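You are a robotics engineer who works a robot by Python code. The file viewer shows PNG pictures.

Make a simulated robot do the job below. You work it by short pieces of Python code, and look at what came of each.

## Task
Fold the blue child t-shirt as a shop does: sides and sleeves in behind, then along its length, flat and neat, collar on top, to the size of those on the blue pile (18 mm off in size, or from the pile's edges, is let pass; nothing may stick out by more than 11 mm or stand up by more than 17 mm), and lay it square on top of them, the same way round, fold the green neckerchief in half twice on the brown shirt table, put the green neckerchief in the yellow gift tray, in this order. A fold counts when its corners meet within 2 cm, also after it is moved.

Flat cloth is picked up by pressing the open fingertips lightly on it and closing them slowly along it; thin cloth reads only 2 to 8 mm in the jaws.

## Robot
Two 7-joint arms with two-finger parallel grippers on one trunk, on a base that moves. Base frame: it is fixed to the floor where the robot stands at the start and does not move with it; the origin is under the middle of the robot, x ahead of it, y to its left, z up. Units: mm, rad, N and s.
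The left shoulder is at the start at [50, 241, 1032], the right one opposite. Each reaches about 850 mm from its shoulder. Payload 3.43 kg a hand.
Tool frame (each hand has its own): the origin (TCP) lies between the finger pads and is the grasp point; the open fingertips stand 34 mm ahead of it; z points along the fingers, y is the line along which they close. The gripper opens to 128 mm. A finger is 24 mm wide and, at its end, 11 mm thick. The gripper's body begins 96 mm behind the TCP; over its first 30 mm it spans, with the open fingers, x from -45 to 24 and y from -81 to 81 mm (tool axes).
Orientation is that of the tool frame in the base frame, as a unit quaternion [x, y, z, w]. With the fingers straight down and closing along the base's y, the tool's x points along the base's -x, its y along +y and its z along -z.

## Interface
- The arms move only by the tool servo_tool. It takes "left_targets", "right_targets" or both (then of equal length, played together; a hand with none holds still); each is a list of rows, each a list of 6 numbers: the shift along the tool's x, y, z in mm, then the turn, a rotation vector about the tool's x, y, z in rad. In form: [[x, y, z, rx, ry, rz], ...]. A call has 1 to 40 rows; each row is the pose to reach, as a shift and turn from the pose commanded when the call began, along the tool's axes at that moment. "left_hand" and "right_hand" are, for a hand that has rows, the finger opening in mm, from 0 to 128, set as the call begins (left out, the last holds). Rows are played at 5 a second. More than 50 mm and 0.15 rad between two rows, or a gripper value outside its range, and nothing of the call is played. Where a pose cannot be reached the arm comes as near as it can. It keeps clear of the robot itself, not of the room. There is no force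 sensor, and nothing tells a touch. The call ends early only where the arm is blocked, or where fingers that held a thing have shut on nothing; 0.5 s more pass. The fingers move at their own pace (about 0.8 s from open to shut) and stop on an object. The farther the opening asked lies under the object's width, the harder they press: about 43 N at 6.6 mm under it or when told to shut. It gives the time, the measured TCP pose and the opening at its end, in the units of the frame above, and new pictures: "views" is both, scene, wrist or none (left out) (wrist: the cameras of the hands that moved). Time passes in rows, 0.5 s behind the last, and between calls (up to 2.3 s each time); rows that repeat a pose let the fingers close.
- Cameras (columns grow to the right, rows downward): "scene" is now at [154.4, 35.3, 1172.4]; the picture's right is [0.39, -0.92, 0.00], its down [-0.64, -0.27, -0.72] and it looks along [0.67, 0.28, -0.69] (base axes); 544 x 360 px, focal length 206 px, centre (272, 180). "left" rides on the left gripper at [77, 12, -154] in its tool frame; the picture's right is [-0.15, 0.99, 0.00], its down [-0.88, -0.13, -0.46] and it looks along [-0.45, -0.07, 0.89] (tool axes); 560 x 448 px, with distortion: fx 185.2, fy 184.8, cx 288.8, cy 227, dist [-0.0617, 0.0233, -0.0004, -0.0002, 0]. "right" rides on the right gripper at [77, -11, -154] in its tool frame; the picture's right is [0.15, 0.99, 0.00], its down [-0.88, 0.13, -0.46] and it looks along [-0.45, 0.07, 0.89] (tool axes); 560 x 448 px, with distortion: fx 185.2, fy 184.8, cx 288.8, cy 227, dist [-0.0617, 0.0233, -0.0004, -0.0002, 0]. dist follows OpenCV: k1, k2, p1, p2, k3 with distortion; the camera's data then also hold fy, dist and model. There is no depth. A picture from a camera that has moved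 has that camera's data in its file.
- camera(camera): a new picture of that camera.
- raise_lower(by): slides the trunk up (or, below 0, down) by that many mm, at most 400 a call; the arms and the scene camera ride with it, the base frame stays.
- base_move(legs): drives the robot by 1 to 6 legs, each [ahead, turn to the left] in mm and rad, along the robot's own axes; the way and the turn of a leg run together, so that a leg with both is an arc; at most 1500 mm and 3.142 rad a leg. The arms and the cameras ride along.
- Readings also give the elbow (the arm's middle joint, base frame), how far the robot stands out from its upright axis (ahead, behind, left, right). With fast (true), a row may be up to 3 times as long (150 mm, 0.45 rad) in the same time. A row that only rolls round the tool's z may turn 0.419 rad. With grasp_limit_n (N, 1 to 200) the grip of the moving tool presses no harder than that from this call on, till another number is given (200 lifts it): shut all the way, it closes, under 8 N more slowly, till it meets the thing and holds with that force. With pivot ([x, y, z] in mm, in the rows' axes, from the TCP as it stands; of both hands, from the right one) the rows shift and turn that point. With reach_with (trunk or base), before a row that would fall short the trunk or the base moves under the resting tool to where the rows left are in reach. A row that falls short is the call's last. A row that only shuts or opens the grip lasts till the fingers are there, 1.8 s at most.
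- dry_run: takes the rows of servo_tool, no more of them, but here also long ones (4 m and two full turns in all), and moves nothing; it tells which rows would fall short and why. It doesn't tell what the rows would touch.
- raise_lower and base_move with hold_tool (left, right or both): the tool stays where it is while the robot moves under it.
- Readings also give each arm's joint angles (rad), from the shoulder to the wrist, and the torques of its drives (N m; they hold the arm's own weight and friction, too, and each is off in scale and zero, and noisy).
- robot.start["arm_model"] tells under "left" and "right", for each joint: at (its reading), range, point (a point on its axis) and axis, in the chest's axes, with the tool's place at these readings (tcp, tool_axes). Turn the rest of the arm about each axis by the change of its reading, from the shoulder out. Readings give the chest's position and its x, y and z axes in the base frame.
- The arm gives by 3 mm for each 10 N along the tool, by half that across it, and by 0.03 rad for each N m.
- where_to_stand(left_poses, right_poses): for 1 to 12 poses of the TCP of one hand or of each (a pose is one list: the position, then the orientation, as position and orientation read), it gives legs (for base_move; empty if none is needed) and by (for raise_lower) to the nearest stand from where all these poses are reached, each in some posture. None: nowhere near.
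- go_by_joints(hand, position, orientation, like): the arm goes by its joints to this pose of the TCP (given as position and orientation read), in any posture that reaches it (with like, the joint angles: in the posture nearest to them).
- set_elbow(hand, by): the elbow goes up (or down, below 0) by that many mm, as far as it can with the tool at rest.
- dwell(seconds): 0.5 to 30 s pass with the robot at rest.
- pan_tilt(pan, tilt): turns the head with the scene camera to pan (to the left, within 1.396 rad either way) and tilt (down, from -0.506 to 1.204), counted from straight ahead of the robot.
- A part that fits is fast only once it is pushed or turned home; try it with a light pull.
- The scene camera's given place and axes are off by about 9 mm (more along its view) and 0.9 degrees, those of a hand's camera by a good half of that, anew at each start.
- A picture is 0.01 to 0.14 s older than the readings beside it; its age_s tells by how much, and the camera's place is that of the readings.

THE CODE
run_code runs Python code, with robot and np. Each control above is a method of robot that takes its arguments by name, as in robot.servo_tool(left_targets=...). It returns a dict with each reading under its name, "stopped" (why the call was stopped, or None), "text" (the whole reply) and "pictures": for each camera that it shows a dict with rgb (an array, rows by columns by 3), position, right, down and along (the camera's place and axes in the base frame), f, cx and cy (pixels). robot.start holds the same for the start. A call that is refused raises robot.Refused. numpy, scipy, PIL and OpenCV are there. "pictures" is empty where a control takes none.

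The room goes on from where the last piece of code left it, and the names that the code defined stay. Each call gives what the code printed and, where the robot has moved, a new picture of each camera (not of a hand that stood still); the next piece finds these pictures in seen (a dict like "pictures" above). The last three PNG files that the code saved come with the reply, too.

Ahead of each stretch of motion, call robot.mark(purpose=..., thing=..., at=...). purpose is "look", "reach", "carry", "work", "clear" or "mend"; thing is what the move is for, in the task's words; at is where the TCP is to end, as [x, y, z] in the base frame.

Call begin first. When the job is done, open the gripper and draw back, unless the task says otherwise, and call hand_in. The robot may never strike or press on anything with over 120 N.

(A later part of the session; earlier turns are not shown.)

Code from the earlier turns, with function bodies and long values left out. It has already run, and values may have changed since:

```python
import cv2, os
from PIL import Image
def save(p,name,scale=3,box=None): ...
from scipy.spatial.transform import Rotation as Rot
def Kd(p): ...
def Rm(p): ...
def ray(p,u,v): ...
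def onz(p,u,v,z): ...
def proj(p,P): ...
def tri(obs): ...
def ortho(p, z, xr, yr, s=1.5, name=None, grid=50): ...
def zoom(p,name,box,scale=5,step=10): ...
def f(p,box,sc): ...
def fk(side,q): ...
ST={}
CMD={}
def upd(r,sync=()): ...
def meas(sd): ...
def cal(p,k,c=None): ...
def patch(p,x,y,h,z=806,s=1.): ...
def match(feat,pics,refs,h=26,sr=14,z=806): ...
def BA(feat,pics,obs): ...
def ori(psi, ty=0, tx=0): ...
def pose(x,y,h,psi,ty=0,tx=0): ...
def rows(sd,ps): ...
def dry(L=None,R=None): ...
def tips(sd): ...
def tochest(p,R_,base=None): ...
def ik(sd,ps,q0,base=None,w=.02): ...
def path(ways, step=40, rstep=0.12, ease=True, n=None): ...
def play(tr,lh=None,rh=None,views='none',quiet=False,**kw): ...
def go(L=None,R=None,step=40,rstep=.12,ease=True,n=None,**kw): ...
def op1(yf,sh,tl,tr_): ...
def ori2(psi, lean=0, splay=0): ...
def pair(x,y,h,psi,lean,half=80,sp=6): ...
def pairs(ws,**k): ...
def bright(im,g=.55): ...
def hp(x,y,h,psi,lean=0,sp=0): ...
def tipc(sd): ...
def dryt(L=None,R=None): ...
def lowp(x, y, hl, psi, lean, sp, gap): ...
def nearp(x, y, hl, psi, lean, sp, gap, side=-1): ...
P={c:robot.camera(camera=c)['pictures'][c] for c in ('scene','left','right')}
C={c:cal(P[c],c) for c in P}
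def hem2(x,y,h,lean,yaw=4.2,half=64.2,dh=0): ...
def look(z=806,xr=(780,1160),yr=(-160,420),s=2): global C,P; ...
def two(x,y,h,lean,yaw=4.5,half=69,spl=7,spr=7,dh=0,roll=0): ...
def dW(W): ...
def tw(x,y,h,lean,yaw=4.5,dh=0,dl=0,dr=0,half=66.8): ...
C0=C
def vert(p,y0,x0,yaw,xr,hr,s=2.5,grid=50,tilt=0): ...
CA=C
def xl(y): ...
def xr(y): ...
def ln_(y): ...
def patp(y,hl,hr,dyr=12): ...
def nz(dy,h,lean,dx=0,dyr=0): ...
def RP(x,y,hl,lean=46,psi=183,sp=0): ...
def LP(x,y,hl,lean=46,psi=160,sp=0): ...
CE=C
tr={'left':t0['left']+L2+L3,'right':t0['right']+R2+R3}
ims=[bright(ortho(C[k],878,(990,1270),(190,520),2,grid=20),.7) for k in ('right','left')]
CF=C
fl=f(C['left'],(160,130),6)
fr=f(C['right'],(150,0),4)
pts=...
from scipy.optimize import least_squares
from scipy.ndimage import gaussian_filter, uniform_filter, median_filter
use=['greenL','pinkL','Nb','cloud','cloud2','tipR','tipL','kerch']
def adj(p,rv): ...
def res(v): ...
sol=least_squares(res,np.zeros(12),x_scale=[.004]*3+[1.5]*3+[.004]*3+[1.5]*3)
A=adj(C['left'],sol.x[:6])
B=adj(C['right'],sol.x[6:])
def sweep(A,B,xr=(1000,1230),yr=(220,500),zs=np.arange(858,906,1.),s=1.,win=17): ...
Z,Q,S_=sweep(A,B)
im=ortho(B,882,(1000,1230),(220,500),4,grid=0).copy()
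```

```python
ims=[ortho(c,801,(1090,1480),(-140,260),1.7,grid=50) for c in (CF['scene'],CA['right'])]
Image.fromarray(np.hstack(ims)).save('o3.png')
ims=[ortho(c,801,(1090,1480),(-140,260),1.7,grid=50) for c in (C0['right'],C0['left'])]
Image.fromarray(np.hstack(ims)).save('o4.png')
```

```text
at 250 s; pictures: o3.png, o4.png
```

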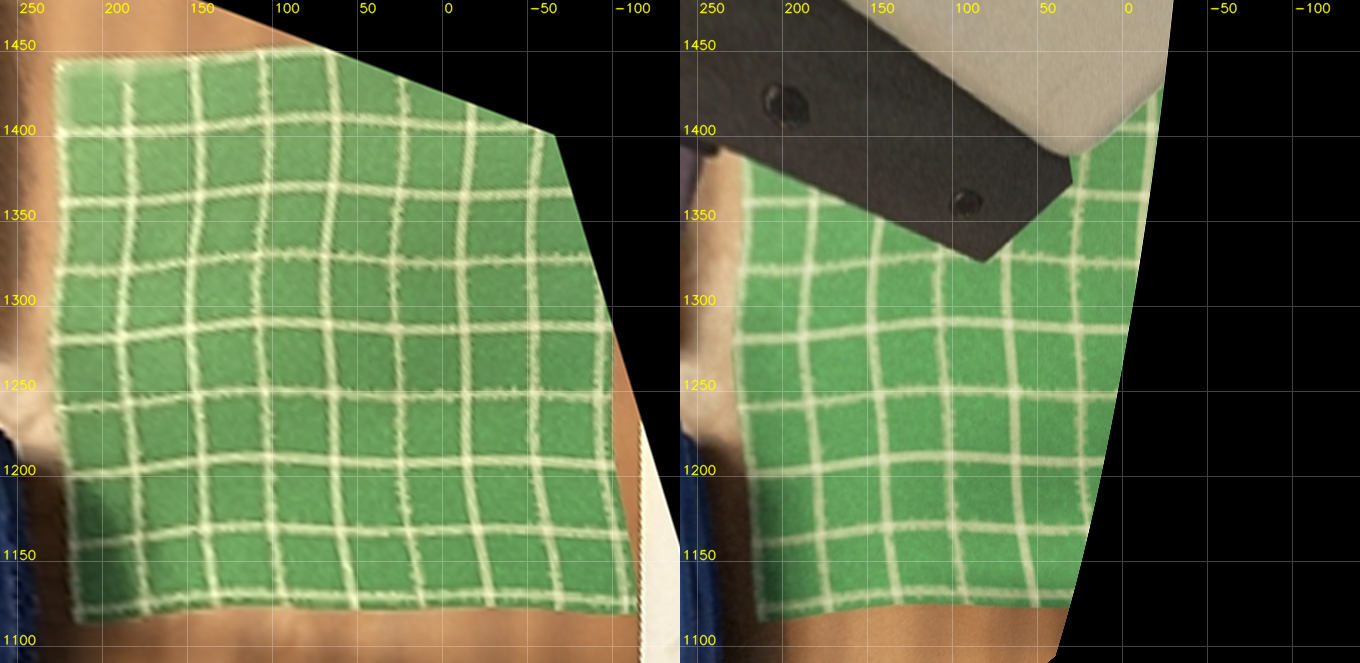

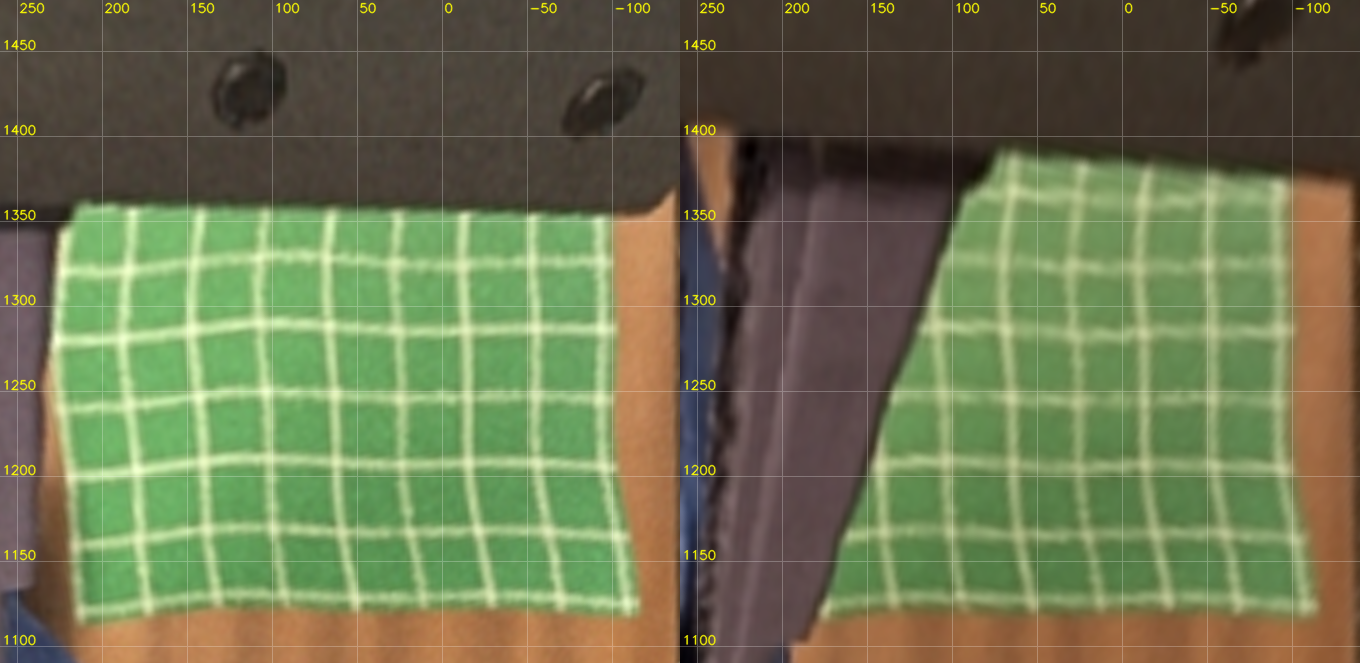

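```python
def kp(x,y,h,lean,yaw=1.8,half=140,spl=6,spr=2,psl=0):
    a=np.radians(yaw);d=np.array([np.cos(a),np.sin(a)])*half
    return hp(x-d[0],y-d[1],h+(spl-spr)*.1,180+yaw+psl,lean,-spl),hp(x+d[0],y+d[1],h-(spl-spr)*.1,180+yaw,lean,spr)
for spl in (3,8,13):
    W=[kp(1200,200,125,12,half=100,spl=7,spr=4),kp(1280,75,70,2,spl=spl),kp(1287,56.5,1,0,spl=spl),kp(1285,55,80,0,spl=spl),kp(1240,40,180,0,spl=spl),kp(1075,0,180,-4,spl=spl),kp(1065,30,138,-10,spl=spl),kp(1065,195,10,-25,spl=spl)]
    print(spl,dW(W)[:500])
```

```text
3 left hand would fall short: row 2, 3, 4, 5 (row 2: the arm would meet the robot's body; short by 51.0 mm and 0.07 rad; another posture of the arm reaches the last pose; with reach_with the robot looks for a place from which the rows are in reach)
8 left hand would fall short: row 3 (row 3: the arm would meet the robot's body; short by 18.0 mm and 0.017 rad; another posture of the arm reaches the last pose; with reach_with the robot looks for a place from which the rows are in reach)
13 every row is in reach
at 250 s; pictures: scene
```

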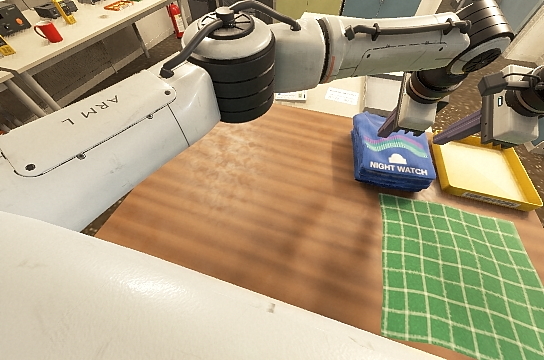

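```python
L=[hp(1085,215,128,181,14,-9),hp(1135,90,85,181.8,3,-12),lowp(1146,52,22,181.8,0,-13,34)]
R=[hp(1265,235,130,182,14,4),hp(1405,98,85,181.8,3,1),lowp(1427,60.5,22,181.8,0,0,34)]
t0=path({'left':L,'right':R},step=42,rstep=.11)
tr={'left':t0['left']+[lowp(1146,52,h,181.8,0,-13,34) for h in (10,2,-1.2)],'right':t0['right']+[lowp(1427,60.5,h,181.8,0,0,34) for h in (10,2,-1.2)]}
print(dryt(tr['left'],tr['right']))
robot.mark(purpose='reach',thing='green neckerchief',at=[1138,52,835])
r=play(tr,lh=34,rh=34,grasp_limit_n=30)
print(ST['right_elbow'],ST['left_elbow'])
look()
ims=[ortho(C['left'],801,(1080,1260),(-130,240),2,grid=50),ortho(C['right'],801,(1290,1470),(-130,240),2,grid=50)]
Image.fromarray(np.vstack(ims[::-1])).save('o3.png')
```

```text
every row is in reach
left t 253.5 tips [1146.1   50.4    3.6] err [ 0.1 -1.7  2.1] rot 0.001 gap 33.9 q [1.332, -0.23, -1.635, 1.321, 1.34, -1.279, 0.028] tq [14.51, -2.44, 3.31, 0.23]
right t 253.5 tips [1427.9   59.9    1.2] err [ 0.9 -0.6  2.4] rot 0.003 gap 33.9 q [0.387, 1.464, -0.597, 1.772, -1.709, 1.389, -1.342] tq [4.35, 7.44, 6.33, 0.21]
[1486.0, -229.0, 1128.0] [787.0, 29.0, 1090.0]
at 253 s; pictures: scene, right, left, o3.png
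```

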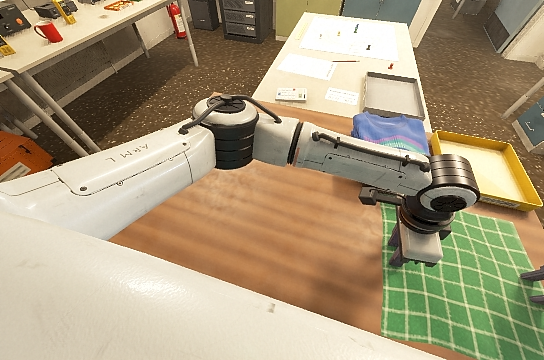

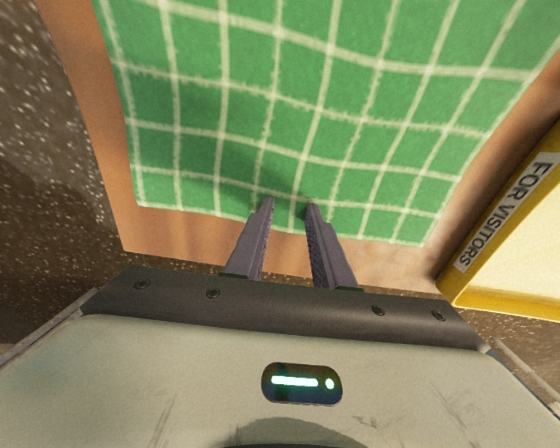

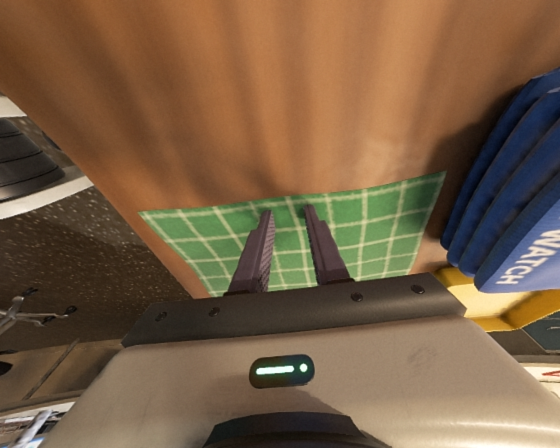

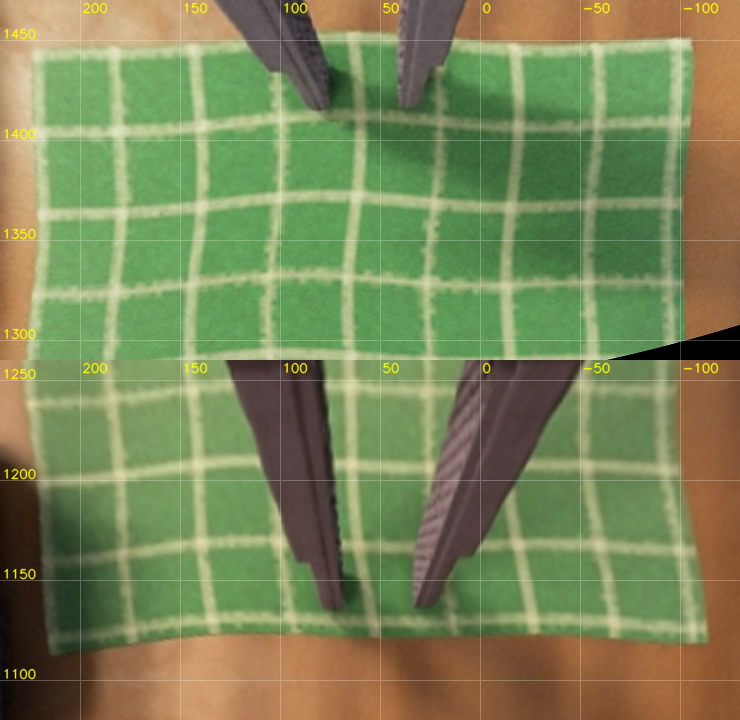

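```python
robot.mark(purpose='work',thing='green neckerchief',at=[1138,52,835])
r=play({'left':[CMD['left']],'right':[CMD['right']]},lh=0,rh=0,grasp_limit_n=7.5)
look()
ims=[ortho(C['left'],801,(1080,1260),(-130,240),2,grid=50),ortho(C['right'],801,(1290,1470),(-130,240),2,grid=50)]
Image.fromarray(np.vstack(ims[::-1])).save('o3.png')
```

```text
left t 256.9 tips [1146.5   50.1    3.6] err [ 0.5 -1.9  2.1] rot 0.003 gap 2.3 q [1.33, -0.232, -1.634, 1.319, 1.342, -1.281, 0.028] tq [14.65, -2.55, 3.4, 0.47]
right t 256.9 tips [1427.8   59.6    1.2] err [ 0.8 -0.8  2.4] rot 0.003 gap 2.0 q [0.387, 1.464, -0.597, 1.772, -1.709, 1.391, -1.342] tq [4.7, 7.5, 6.44, 0.55]
at 257 s; pictures: scene, right, left, o3.png
```

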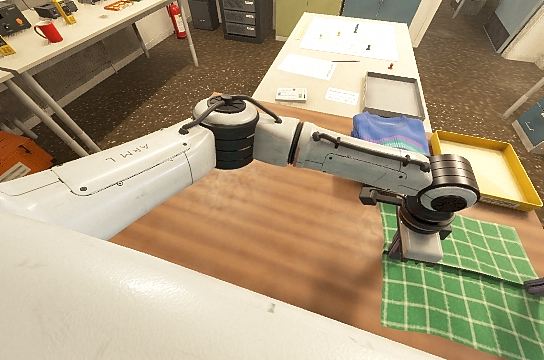

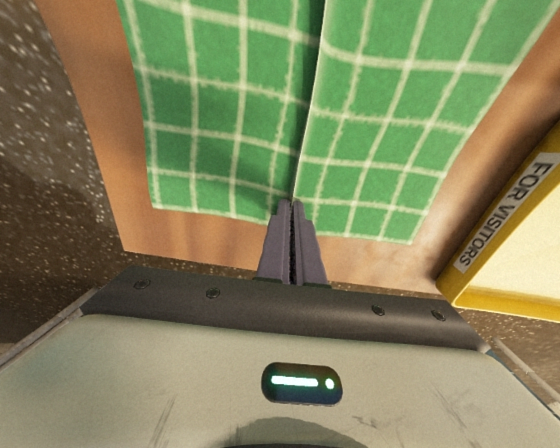

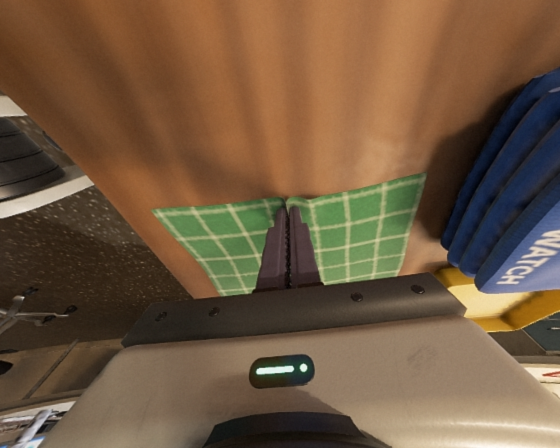

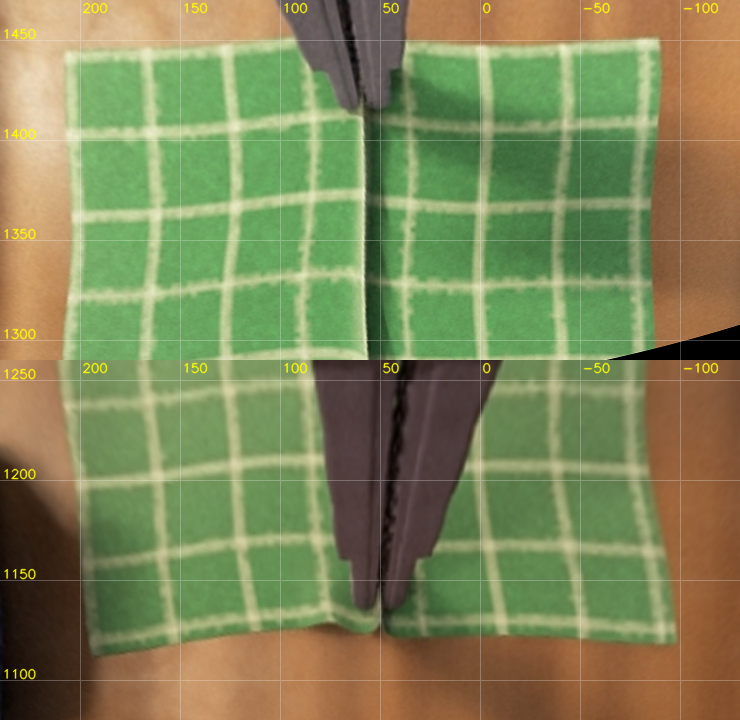

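```python
def kq(x,y,hl,lean,yaw=1.75,half=140.6,gap=2):
    a=np.radians(yaw);d=np.array([np.cos(a),np.sin(a)])*half
    return lowp(x-d[0],y-d[1],hl,180+yaw,lean,-13,gap),lowp(x+d[0],y+d[1],hl+1.5,180+yaw,lean,0,gap)
WA=[kq(1286.5,56,30,0),kq(1280,54,120,0),kq(1235,42,175,0),kq(1030,-12,172,-3)]
WB=[kq(1022,8,146,-6,yaw=1),kq(1020,45,122,-11,yaw=.5),kq(1020,160,18,-24,yaw=0),kq(1020,176,3,-26,yaw=0)]
print(dW(WA+WB))
robot.mark(purpose='work',thing='green neckerchief',at=[872,190,840])
r=go([a for a,b in WA],[b for a,b in WA],step=28,grasp_limit_n=20)
look()
save(bright(P['scene']['rgb'],.8),'s.png',4,(230,100,500,340))
save(bright(P['left']['rgb'],.8),'l.png',5,(200,120,400,300))
save(bright(P['right']['rgb'],.8),'r.png',4,(200,0,400,260))
```

```text
every row is in reach
left t 261.3 tips [889.7 -17.7 175.8] err [ 0.4 -1.3  0.5] rot 0.006 gap 2.0 q [1.497, 0.578, -1.206, 2.257, 1.752, -1.634, 0.162] tq [14.86, -1.03, 3.65, -0.97]
right t 261.3 tips [1170.9   -7.5  174.4] err [0.4 0.2 0.3] rot 0.001 gap 2.0 q [1.491, 1.061, -1.152, 2.325, -1.304, 1.866, -0.305] tq [7.44, 0.25, 6.01, -1.39]
at 262 s; pictures: scene, right, left, s.png, l.png, r.png
```

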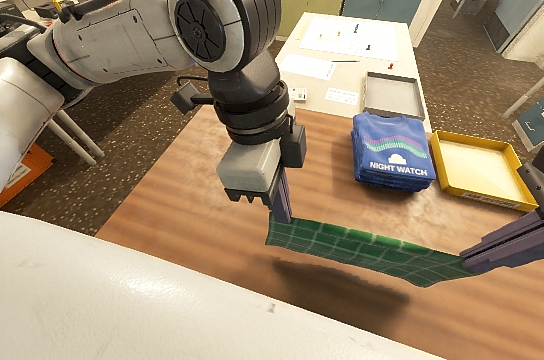

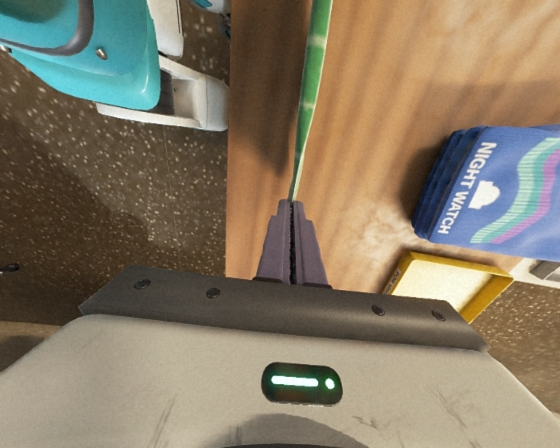

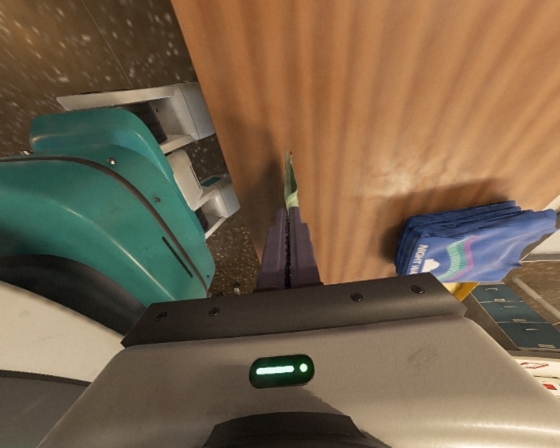

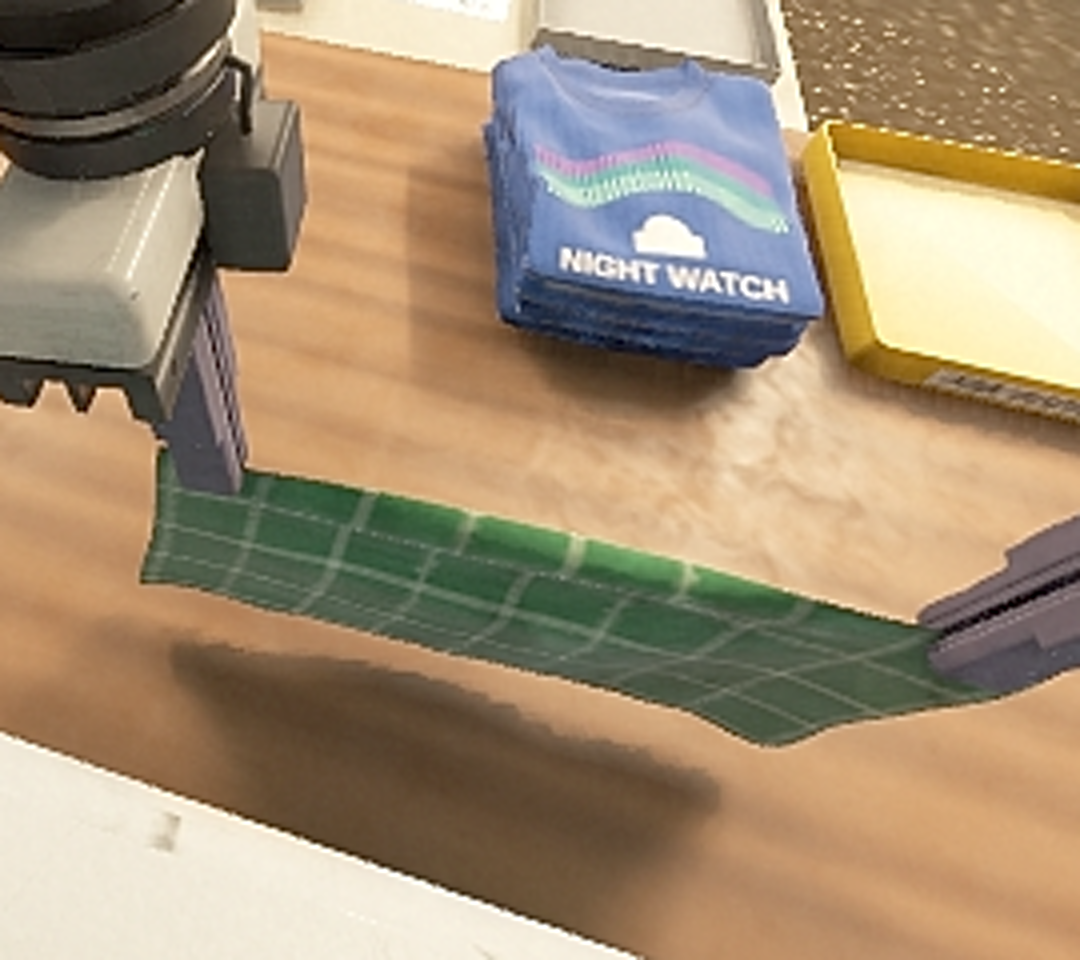

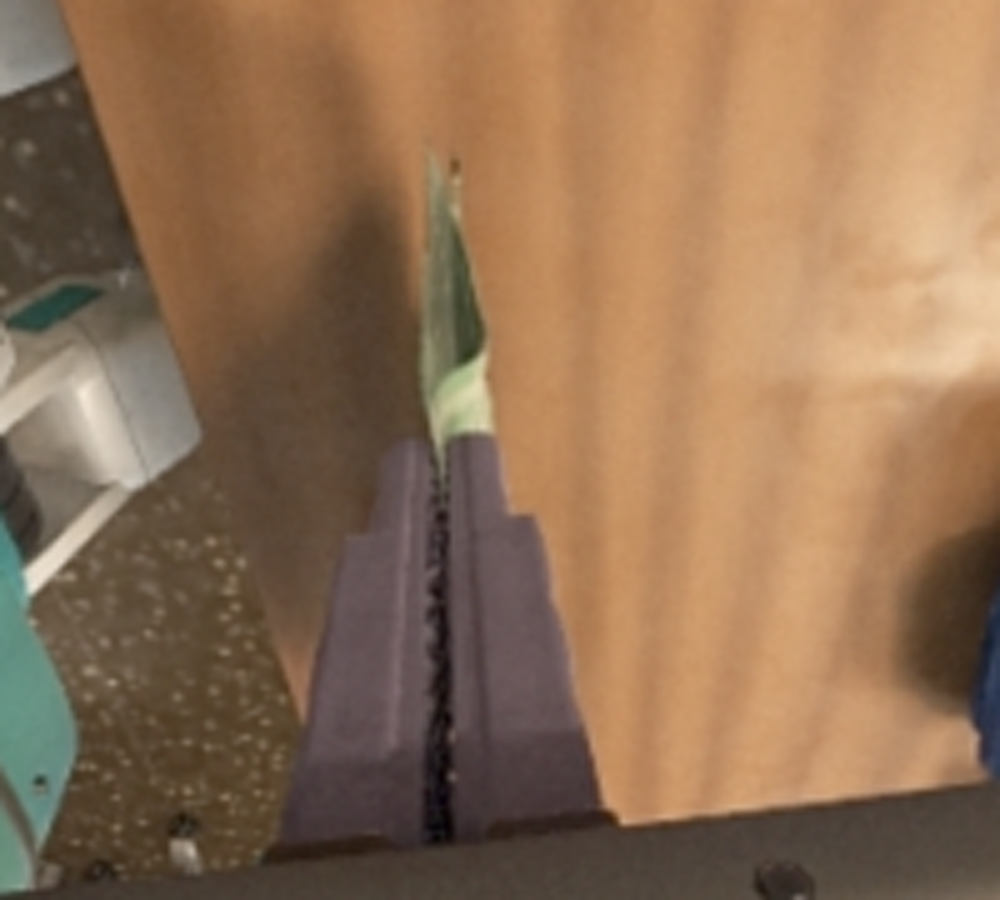

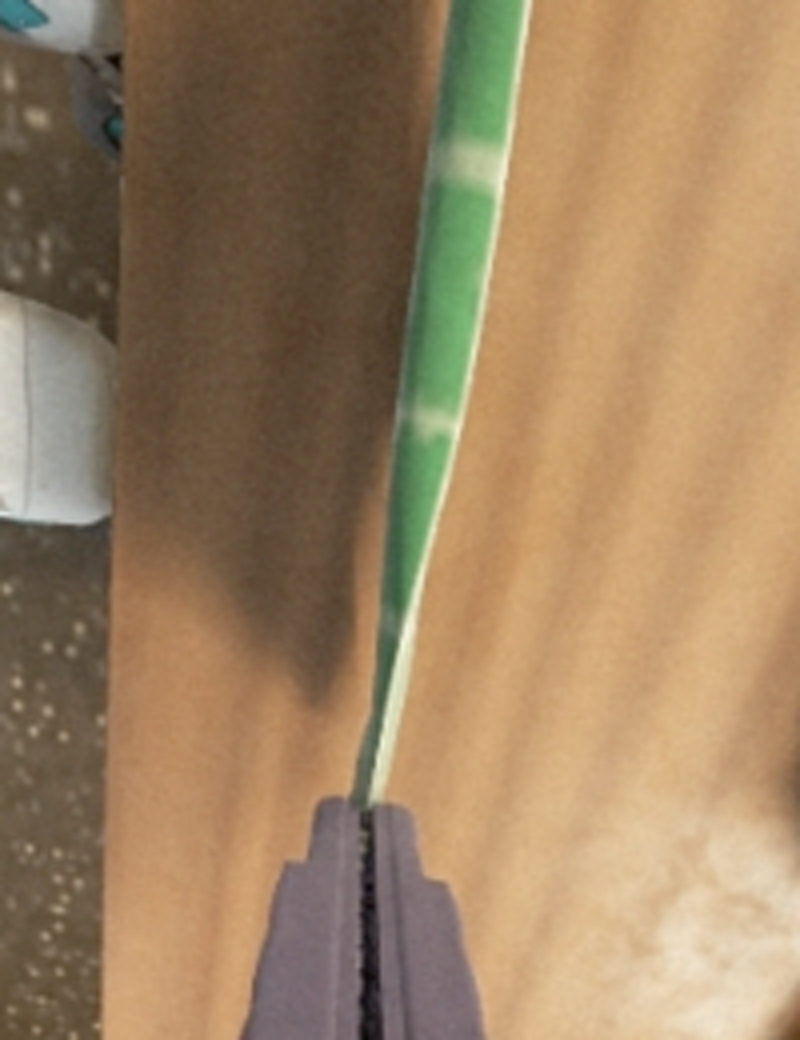

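```python
r=go([a for a,b in WB],[b for a,b in WB],step=18,rstep=.08)
robot.mark(purpose='clear',thing='green neckerchief',at=[872,210,890])
W=[kq(1020,177,3.5,-26,0,gap=8),kq(1020,179,4,-26,0,gap=18),kq(1020,184,4,-26,0,gap=20),kq(1020,192,8,-26,0,gap=20),kq(1020,196,28,-22,0,gap=20),kq(1020,186,58,-15,0,gap=20),kq(1020,168,80,-9,0,gap=20,half=136)]
r=play({'left':[a for a,b in W],'right':[b for a,b in W]},lh=20,rh=20)
look()
ims=[ortho(C[k],802,(820,1220),(-20,240),2.2,grid=50) for k in ('scene','right','left')]
Image.fromarray(np.hstack(ims)).save('o3.png')
```

```text
left t 265.5 tips [879.8 174.3  10.6] err [ 0.4 -1.5 -0.2] rot 0.006 gap 2.0 q [1.283, 0.18, -1.368, 0.815, 1.719, -1.716, -0.885] tq [22.86, -0.58, 3.02, 0.97]
right t 265.5 tips [1161.3  175.6    9.6] err [ 0.7 -0.5 -0.1] rot 0.002 gap 2.0 q [1.337, 0.414, -1.482, 0.913, -1.518, 1.834, -1.059] tq [14.1, 0.95, 6.03, 1.09]
left t 267.3 tips [883.8 166.5  86. ] err [-0.3 -1.6  0. ] rot 0.003 gap 19.9 q [1.382, 0.431, -1.34, 1.449, 1.632, -1.587, -0.545] tq [19.74, -1.24, 4.56, 0.47]
right t 267.3 tips [1157.4  168.4   84.9] err [1.3 0.4 0.1] rot 0.005 gap 19.9 q [1.442, 0.686, -1.412, 1.511, -1.562, 1.749, -0.744] tq [12.41, 0.36, 8.27, 0.54]
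at 267 s; pictures: scene, right, left, o3.png
```

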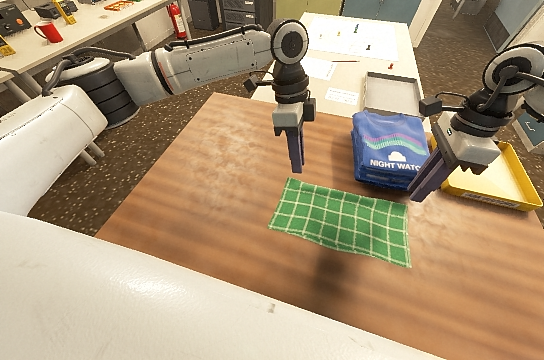

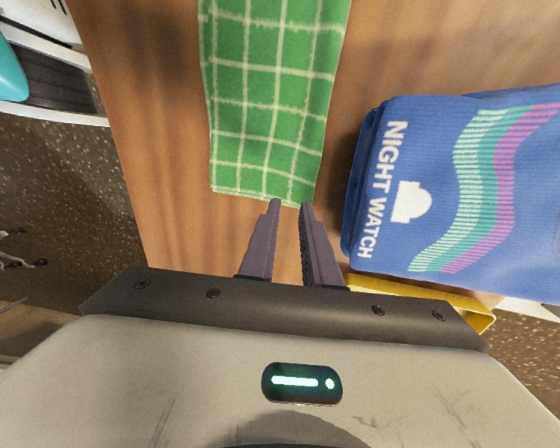

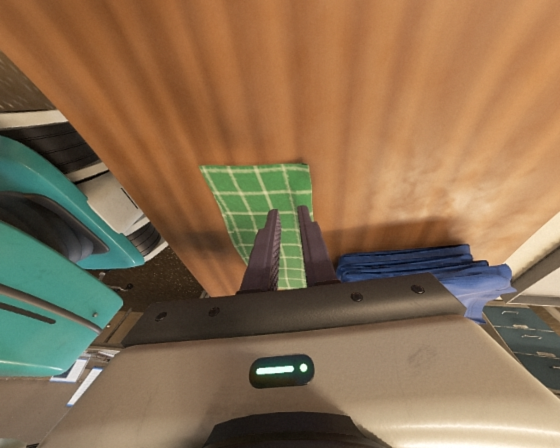

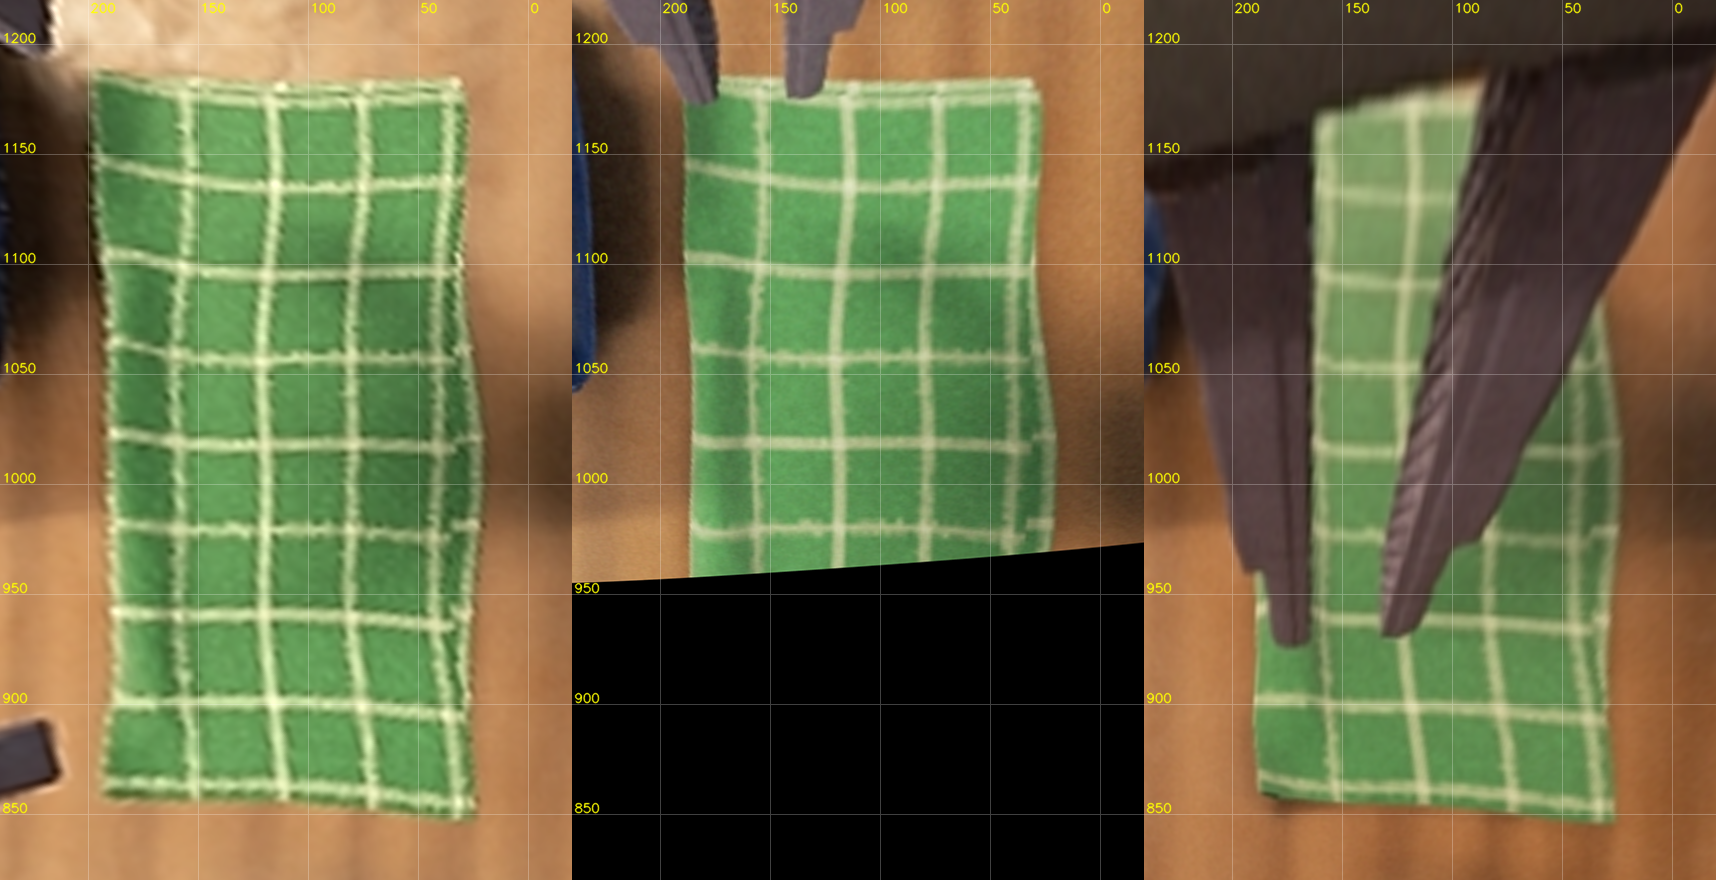

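```python
def k2(x,y,hl,psi,lean,half=56,sp=9,gap=4):
    a=np.radians(psi);d=np.array([np.cos(a),np.sin(a)])*half
    return lowp(x+d[0],y+d[1],hl,psi,lean,-sp,gap),lowp(x-d[0],y-d[1],hl,psi,lean,sp,gap)
WA=[k2(1018,135,78,138,-3,half=105,sp=9),k2(1017.5,112,48,95,0,half=64),k2(1017.5,110,22,88,0,gap=34)]
WP=[k2(1017.5,110,0,88,0,gap=34)]
WB=[k2(1017,110,40,88,0),k2(1012,112,135,90,0),k2(1003,135,175,115,0),k2(992,175,178,148,1),k2(982,215,170,180,4)]
WC=[k2(980,192,146,180,8),k2(980,158,122,180,12),k2(980,52,20,180,22),k2(980,36,4,180,24)]
print(dW(WA+WP+WB+WC))
```

```text
every row is in reach
at 267 s; pictures: scene
```

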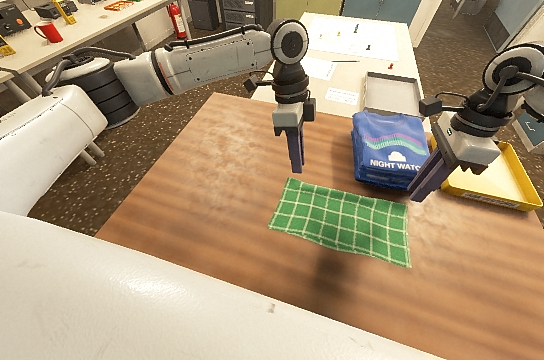

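```python
WB=[k2(1017,110,40,88,0),k2(1012,112,135,90,0),k2(1003,122,170,106,0),k2(990,140,178,124,0),k2(976,162,178,143,1),k2(962,188,176,162,2),k2(950,212,168,180,4)]
WC=[k2(947,192,146,180,8),k2(947,158,122,180,12),k2(947,56,20,180,22),k2(947,40,4,180,24)]
print(dW(WA+WP+WB+WC))
t0=path({'left':[a for a,b in WA],'right':[b for a,b in WA]},step=36,rstep=.135)
W=[k2(1017.5,110,h,88,0,gap=34) for h in (10,3,-.4)]
robot.mark(purpose='reach',thing='green neckerchief',at=[1020,171,836])
r=play({'left':t0['left']+[a for a,b in W],'right':t0['right']+[b for a,b in W]},lh=34,rh=34,grasp_limit_n=30)
look()
ims=[ortho(C[k],802,(820,1220),(-20,240),2.2,grid=50) for k in ('scene','right','left')]
Image.fromarray(np.hstack(ims)).save('o3.png')
```

```text
every row is in reach
left t 271.1 tips [1020.2  163.7    3. ] err [ 0.8 -2.1  1.4] rot 0.006 gap 33.9 q [1.344, -0.206, -1.504, 0.798, 1.466, -1.59, -2.169] tq [18.94, -1.73, 2.56, 0.56]
right t 271.1 tips [1016.1   53.8    3.1] err [ 0.5 -0.2  1.6] rot 0.007 gap 33.9 q [1.204, 0.518, -1.531, 2.128, -2.073, 1.625, 1.614] tq [7.88, 0.44, 5.44, 1.69]
at 271 s; pictures: scene, right, left, o3.png
```

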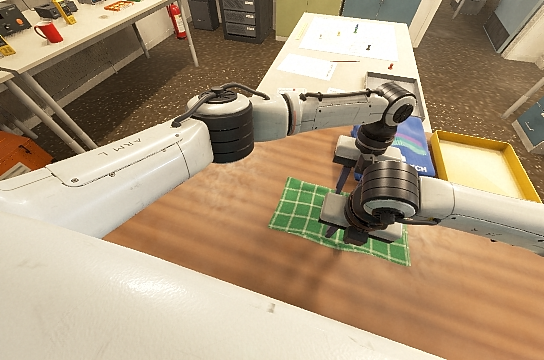

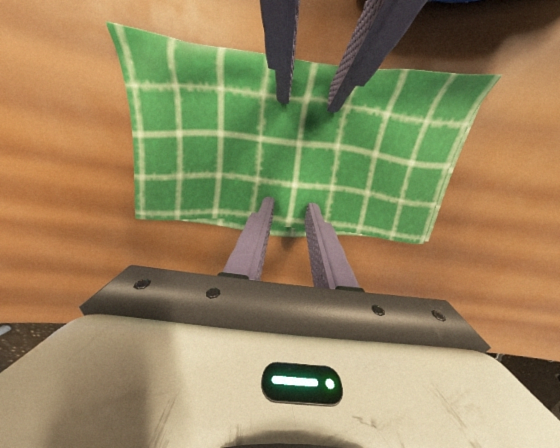

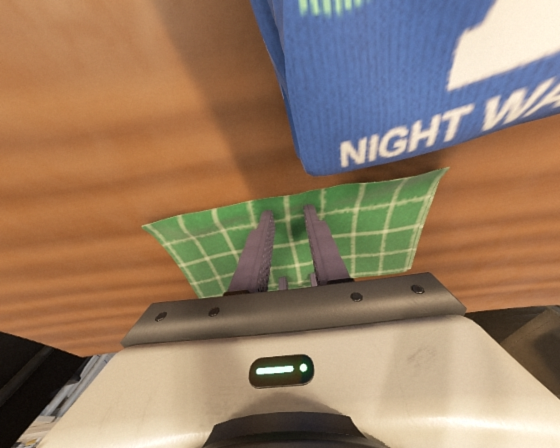

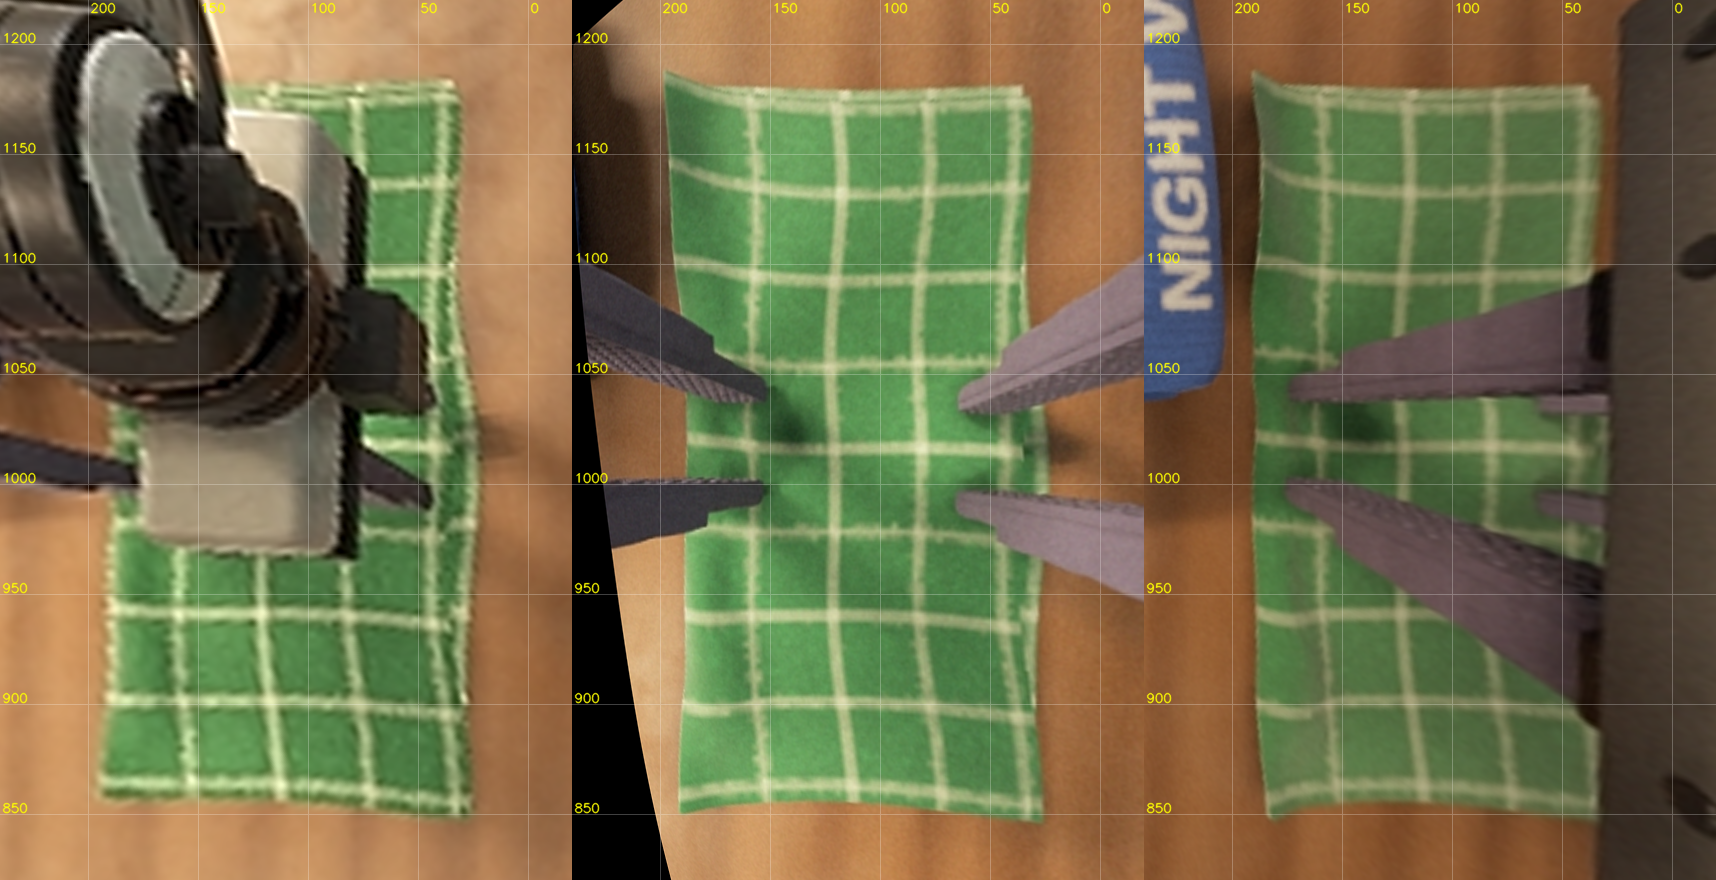

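```python
robot.mark(purpose='work',thing='green neckerchief',at=[1020,171,836])
r=play({'left':[CMD['left']],'right':[CMD['right']]},lh=0,rh=0,grasp_limit_n=7.5)
look()
ims=[ortho(C[k],802,(820,1220),(-20,240),2.2,grid=50) for k in ('right','left')]
Image.fromarray(np.hstack(ims)).save('o3.png')
save(bright(P['right']['rgb'],.8),'r.png',4,(130,30,480,270))
```

```text
left t 273.7 tips [1019.6  164.3    2.9] err [ 0.4 -1.7  1.4] rot 0.006 gap 2.0 q [1.344, -0.204, -1.504, 0.806, 1.461, -1.59, -2.168] tq [17.78, -2.4, 2.48, 0.52]
right t 273.7 tips [1015.8   54.5    3.1] err [0.1 0.4 1.6] rot 0.003 gap 2.0 q [1.203, 0.515, -1.529, 2.124, -2.073, 1.628, 1.621] tq [7.96, 0.48, 5.4, 1.55]
at 274 s; pictures: scene, right, left, o3.png, r.png
```

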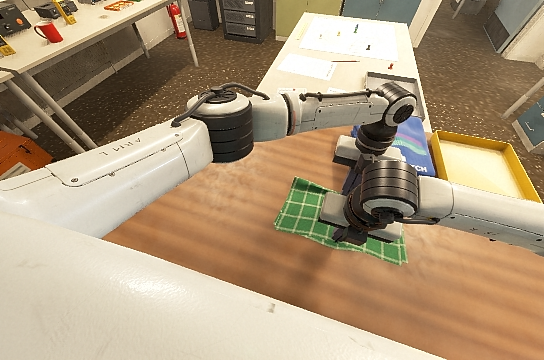

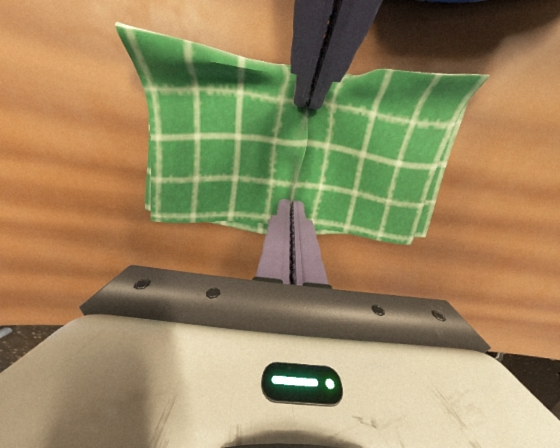

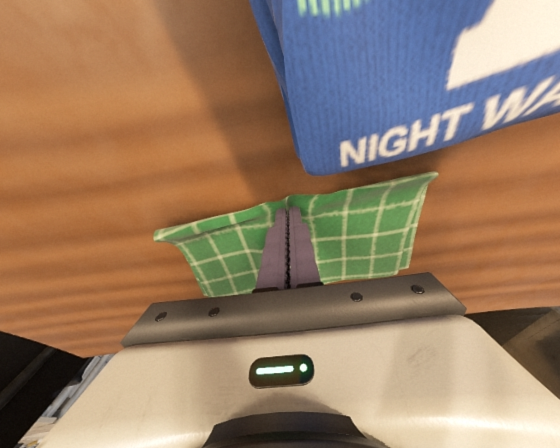

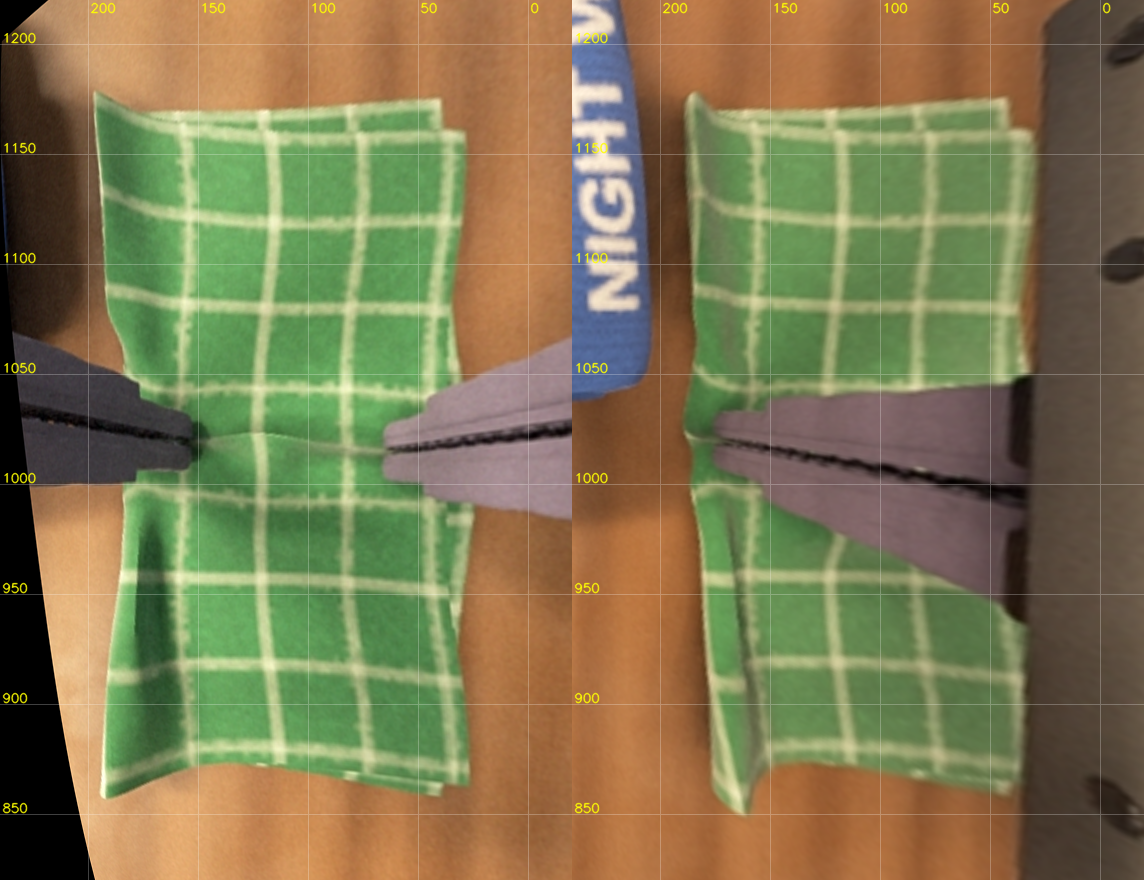

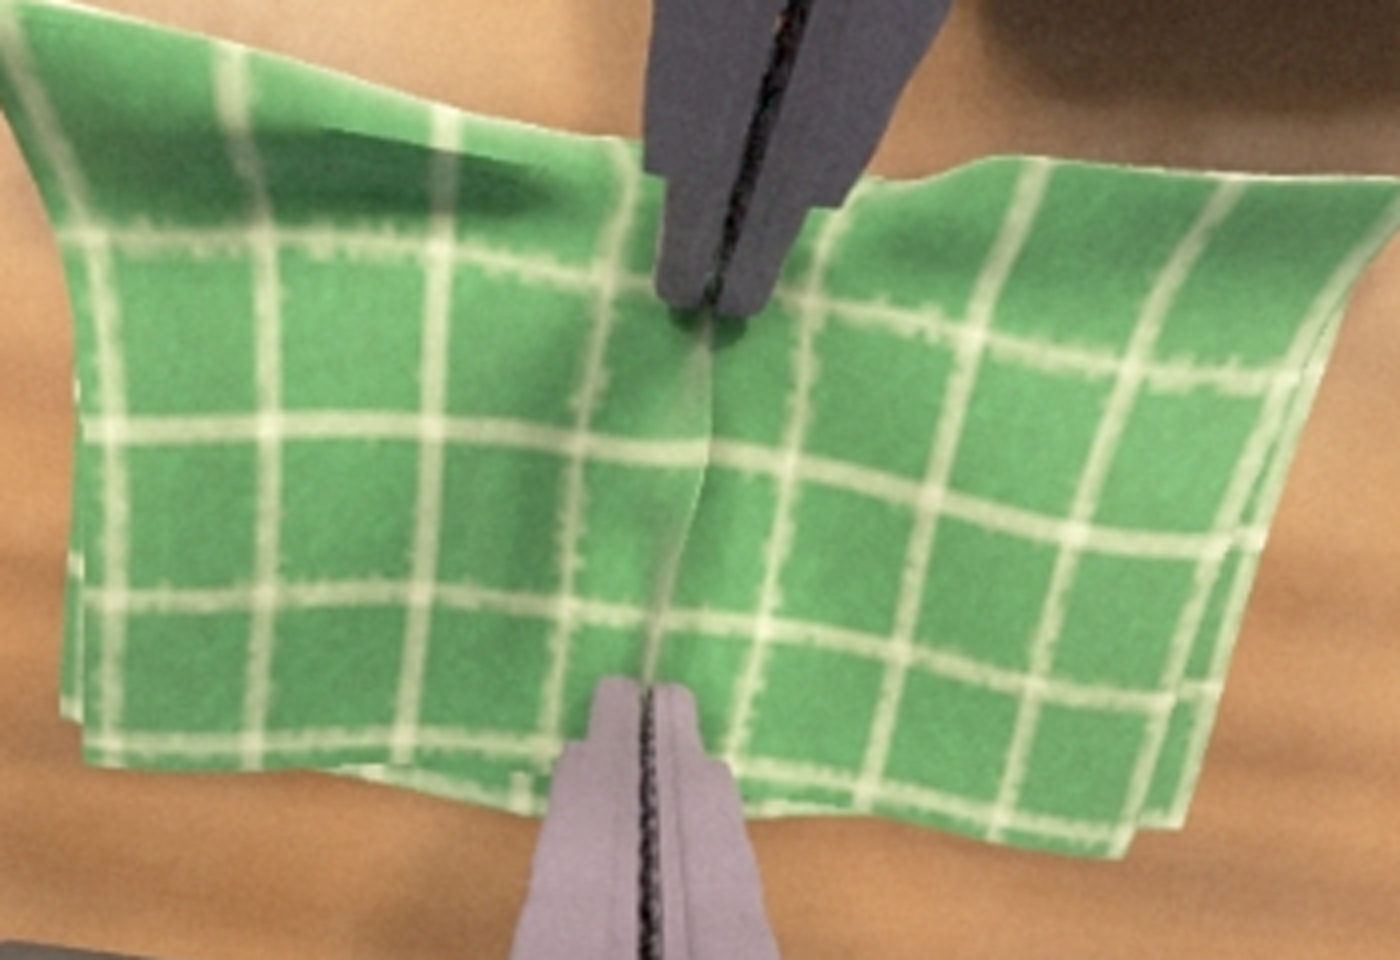

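```python
robot.mark(purpose='mend',thing='green neckerchief',at=[1020,171,836])
r=play({'left':[CMD['left']],'right':[CMD['right']]},lh=35,rh=35,grasp_limit_n=30)
look()
ims=[ortho(C[k],802,(820,1220),(-20,240),2.2,grid=50) for k in ('right','left')]
Image.fromarray(np.hstack(ims)).save('o3.png')
save(bright(P['right']['rgb'],.8),'r.png',8,(220,170,370,260))
```

```text
left t 274.5 tips [1020.   164.2    2.9] err [ 0.6 -1.6  1.4] rot 0.006 gap 34.7 q [1.344, -0.206, -1.501, 0.796, 1.464, -1.592, -2.178] tq [17.64, -2.02, 2.39, 0.37]
right t 274.5 tips [1015.9   54.1    3.2] err [ 0.3 -0.   1.7] rot 0.003 gap 34.7 q [1.203, 0.517, -1.531, 2.129, -2.077, 1.628, 1.623] tq [8.49, -0.04, 5.51, 1.28]
at 275 s; pictures: scene, right, left, o3.png, r.png
```

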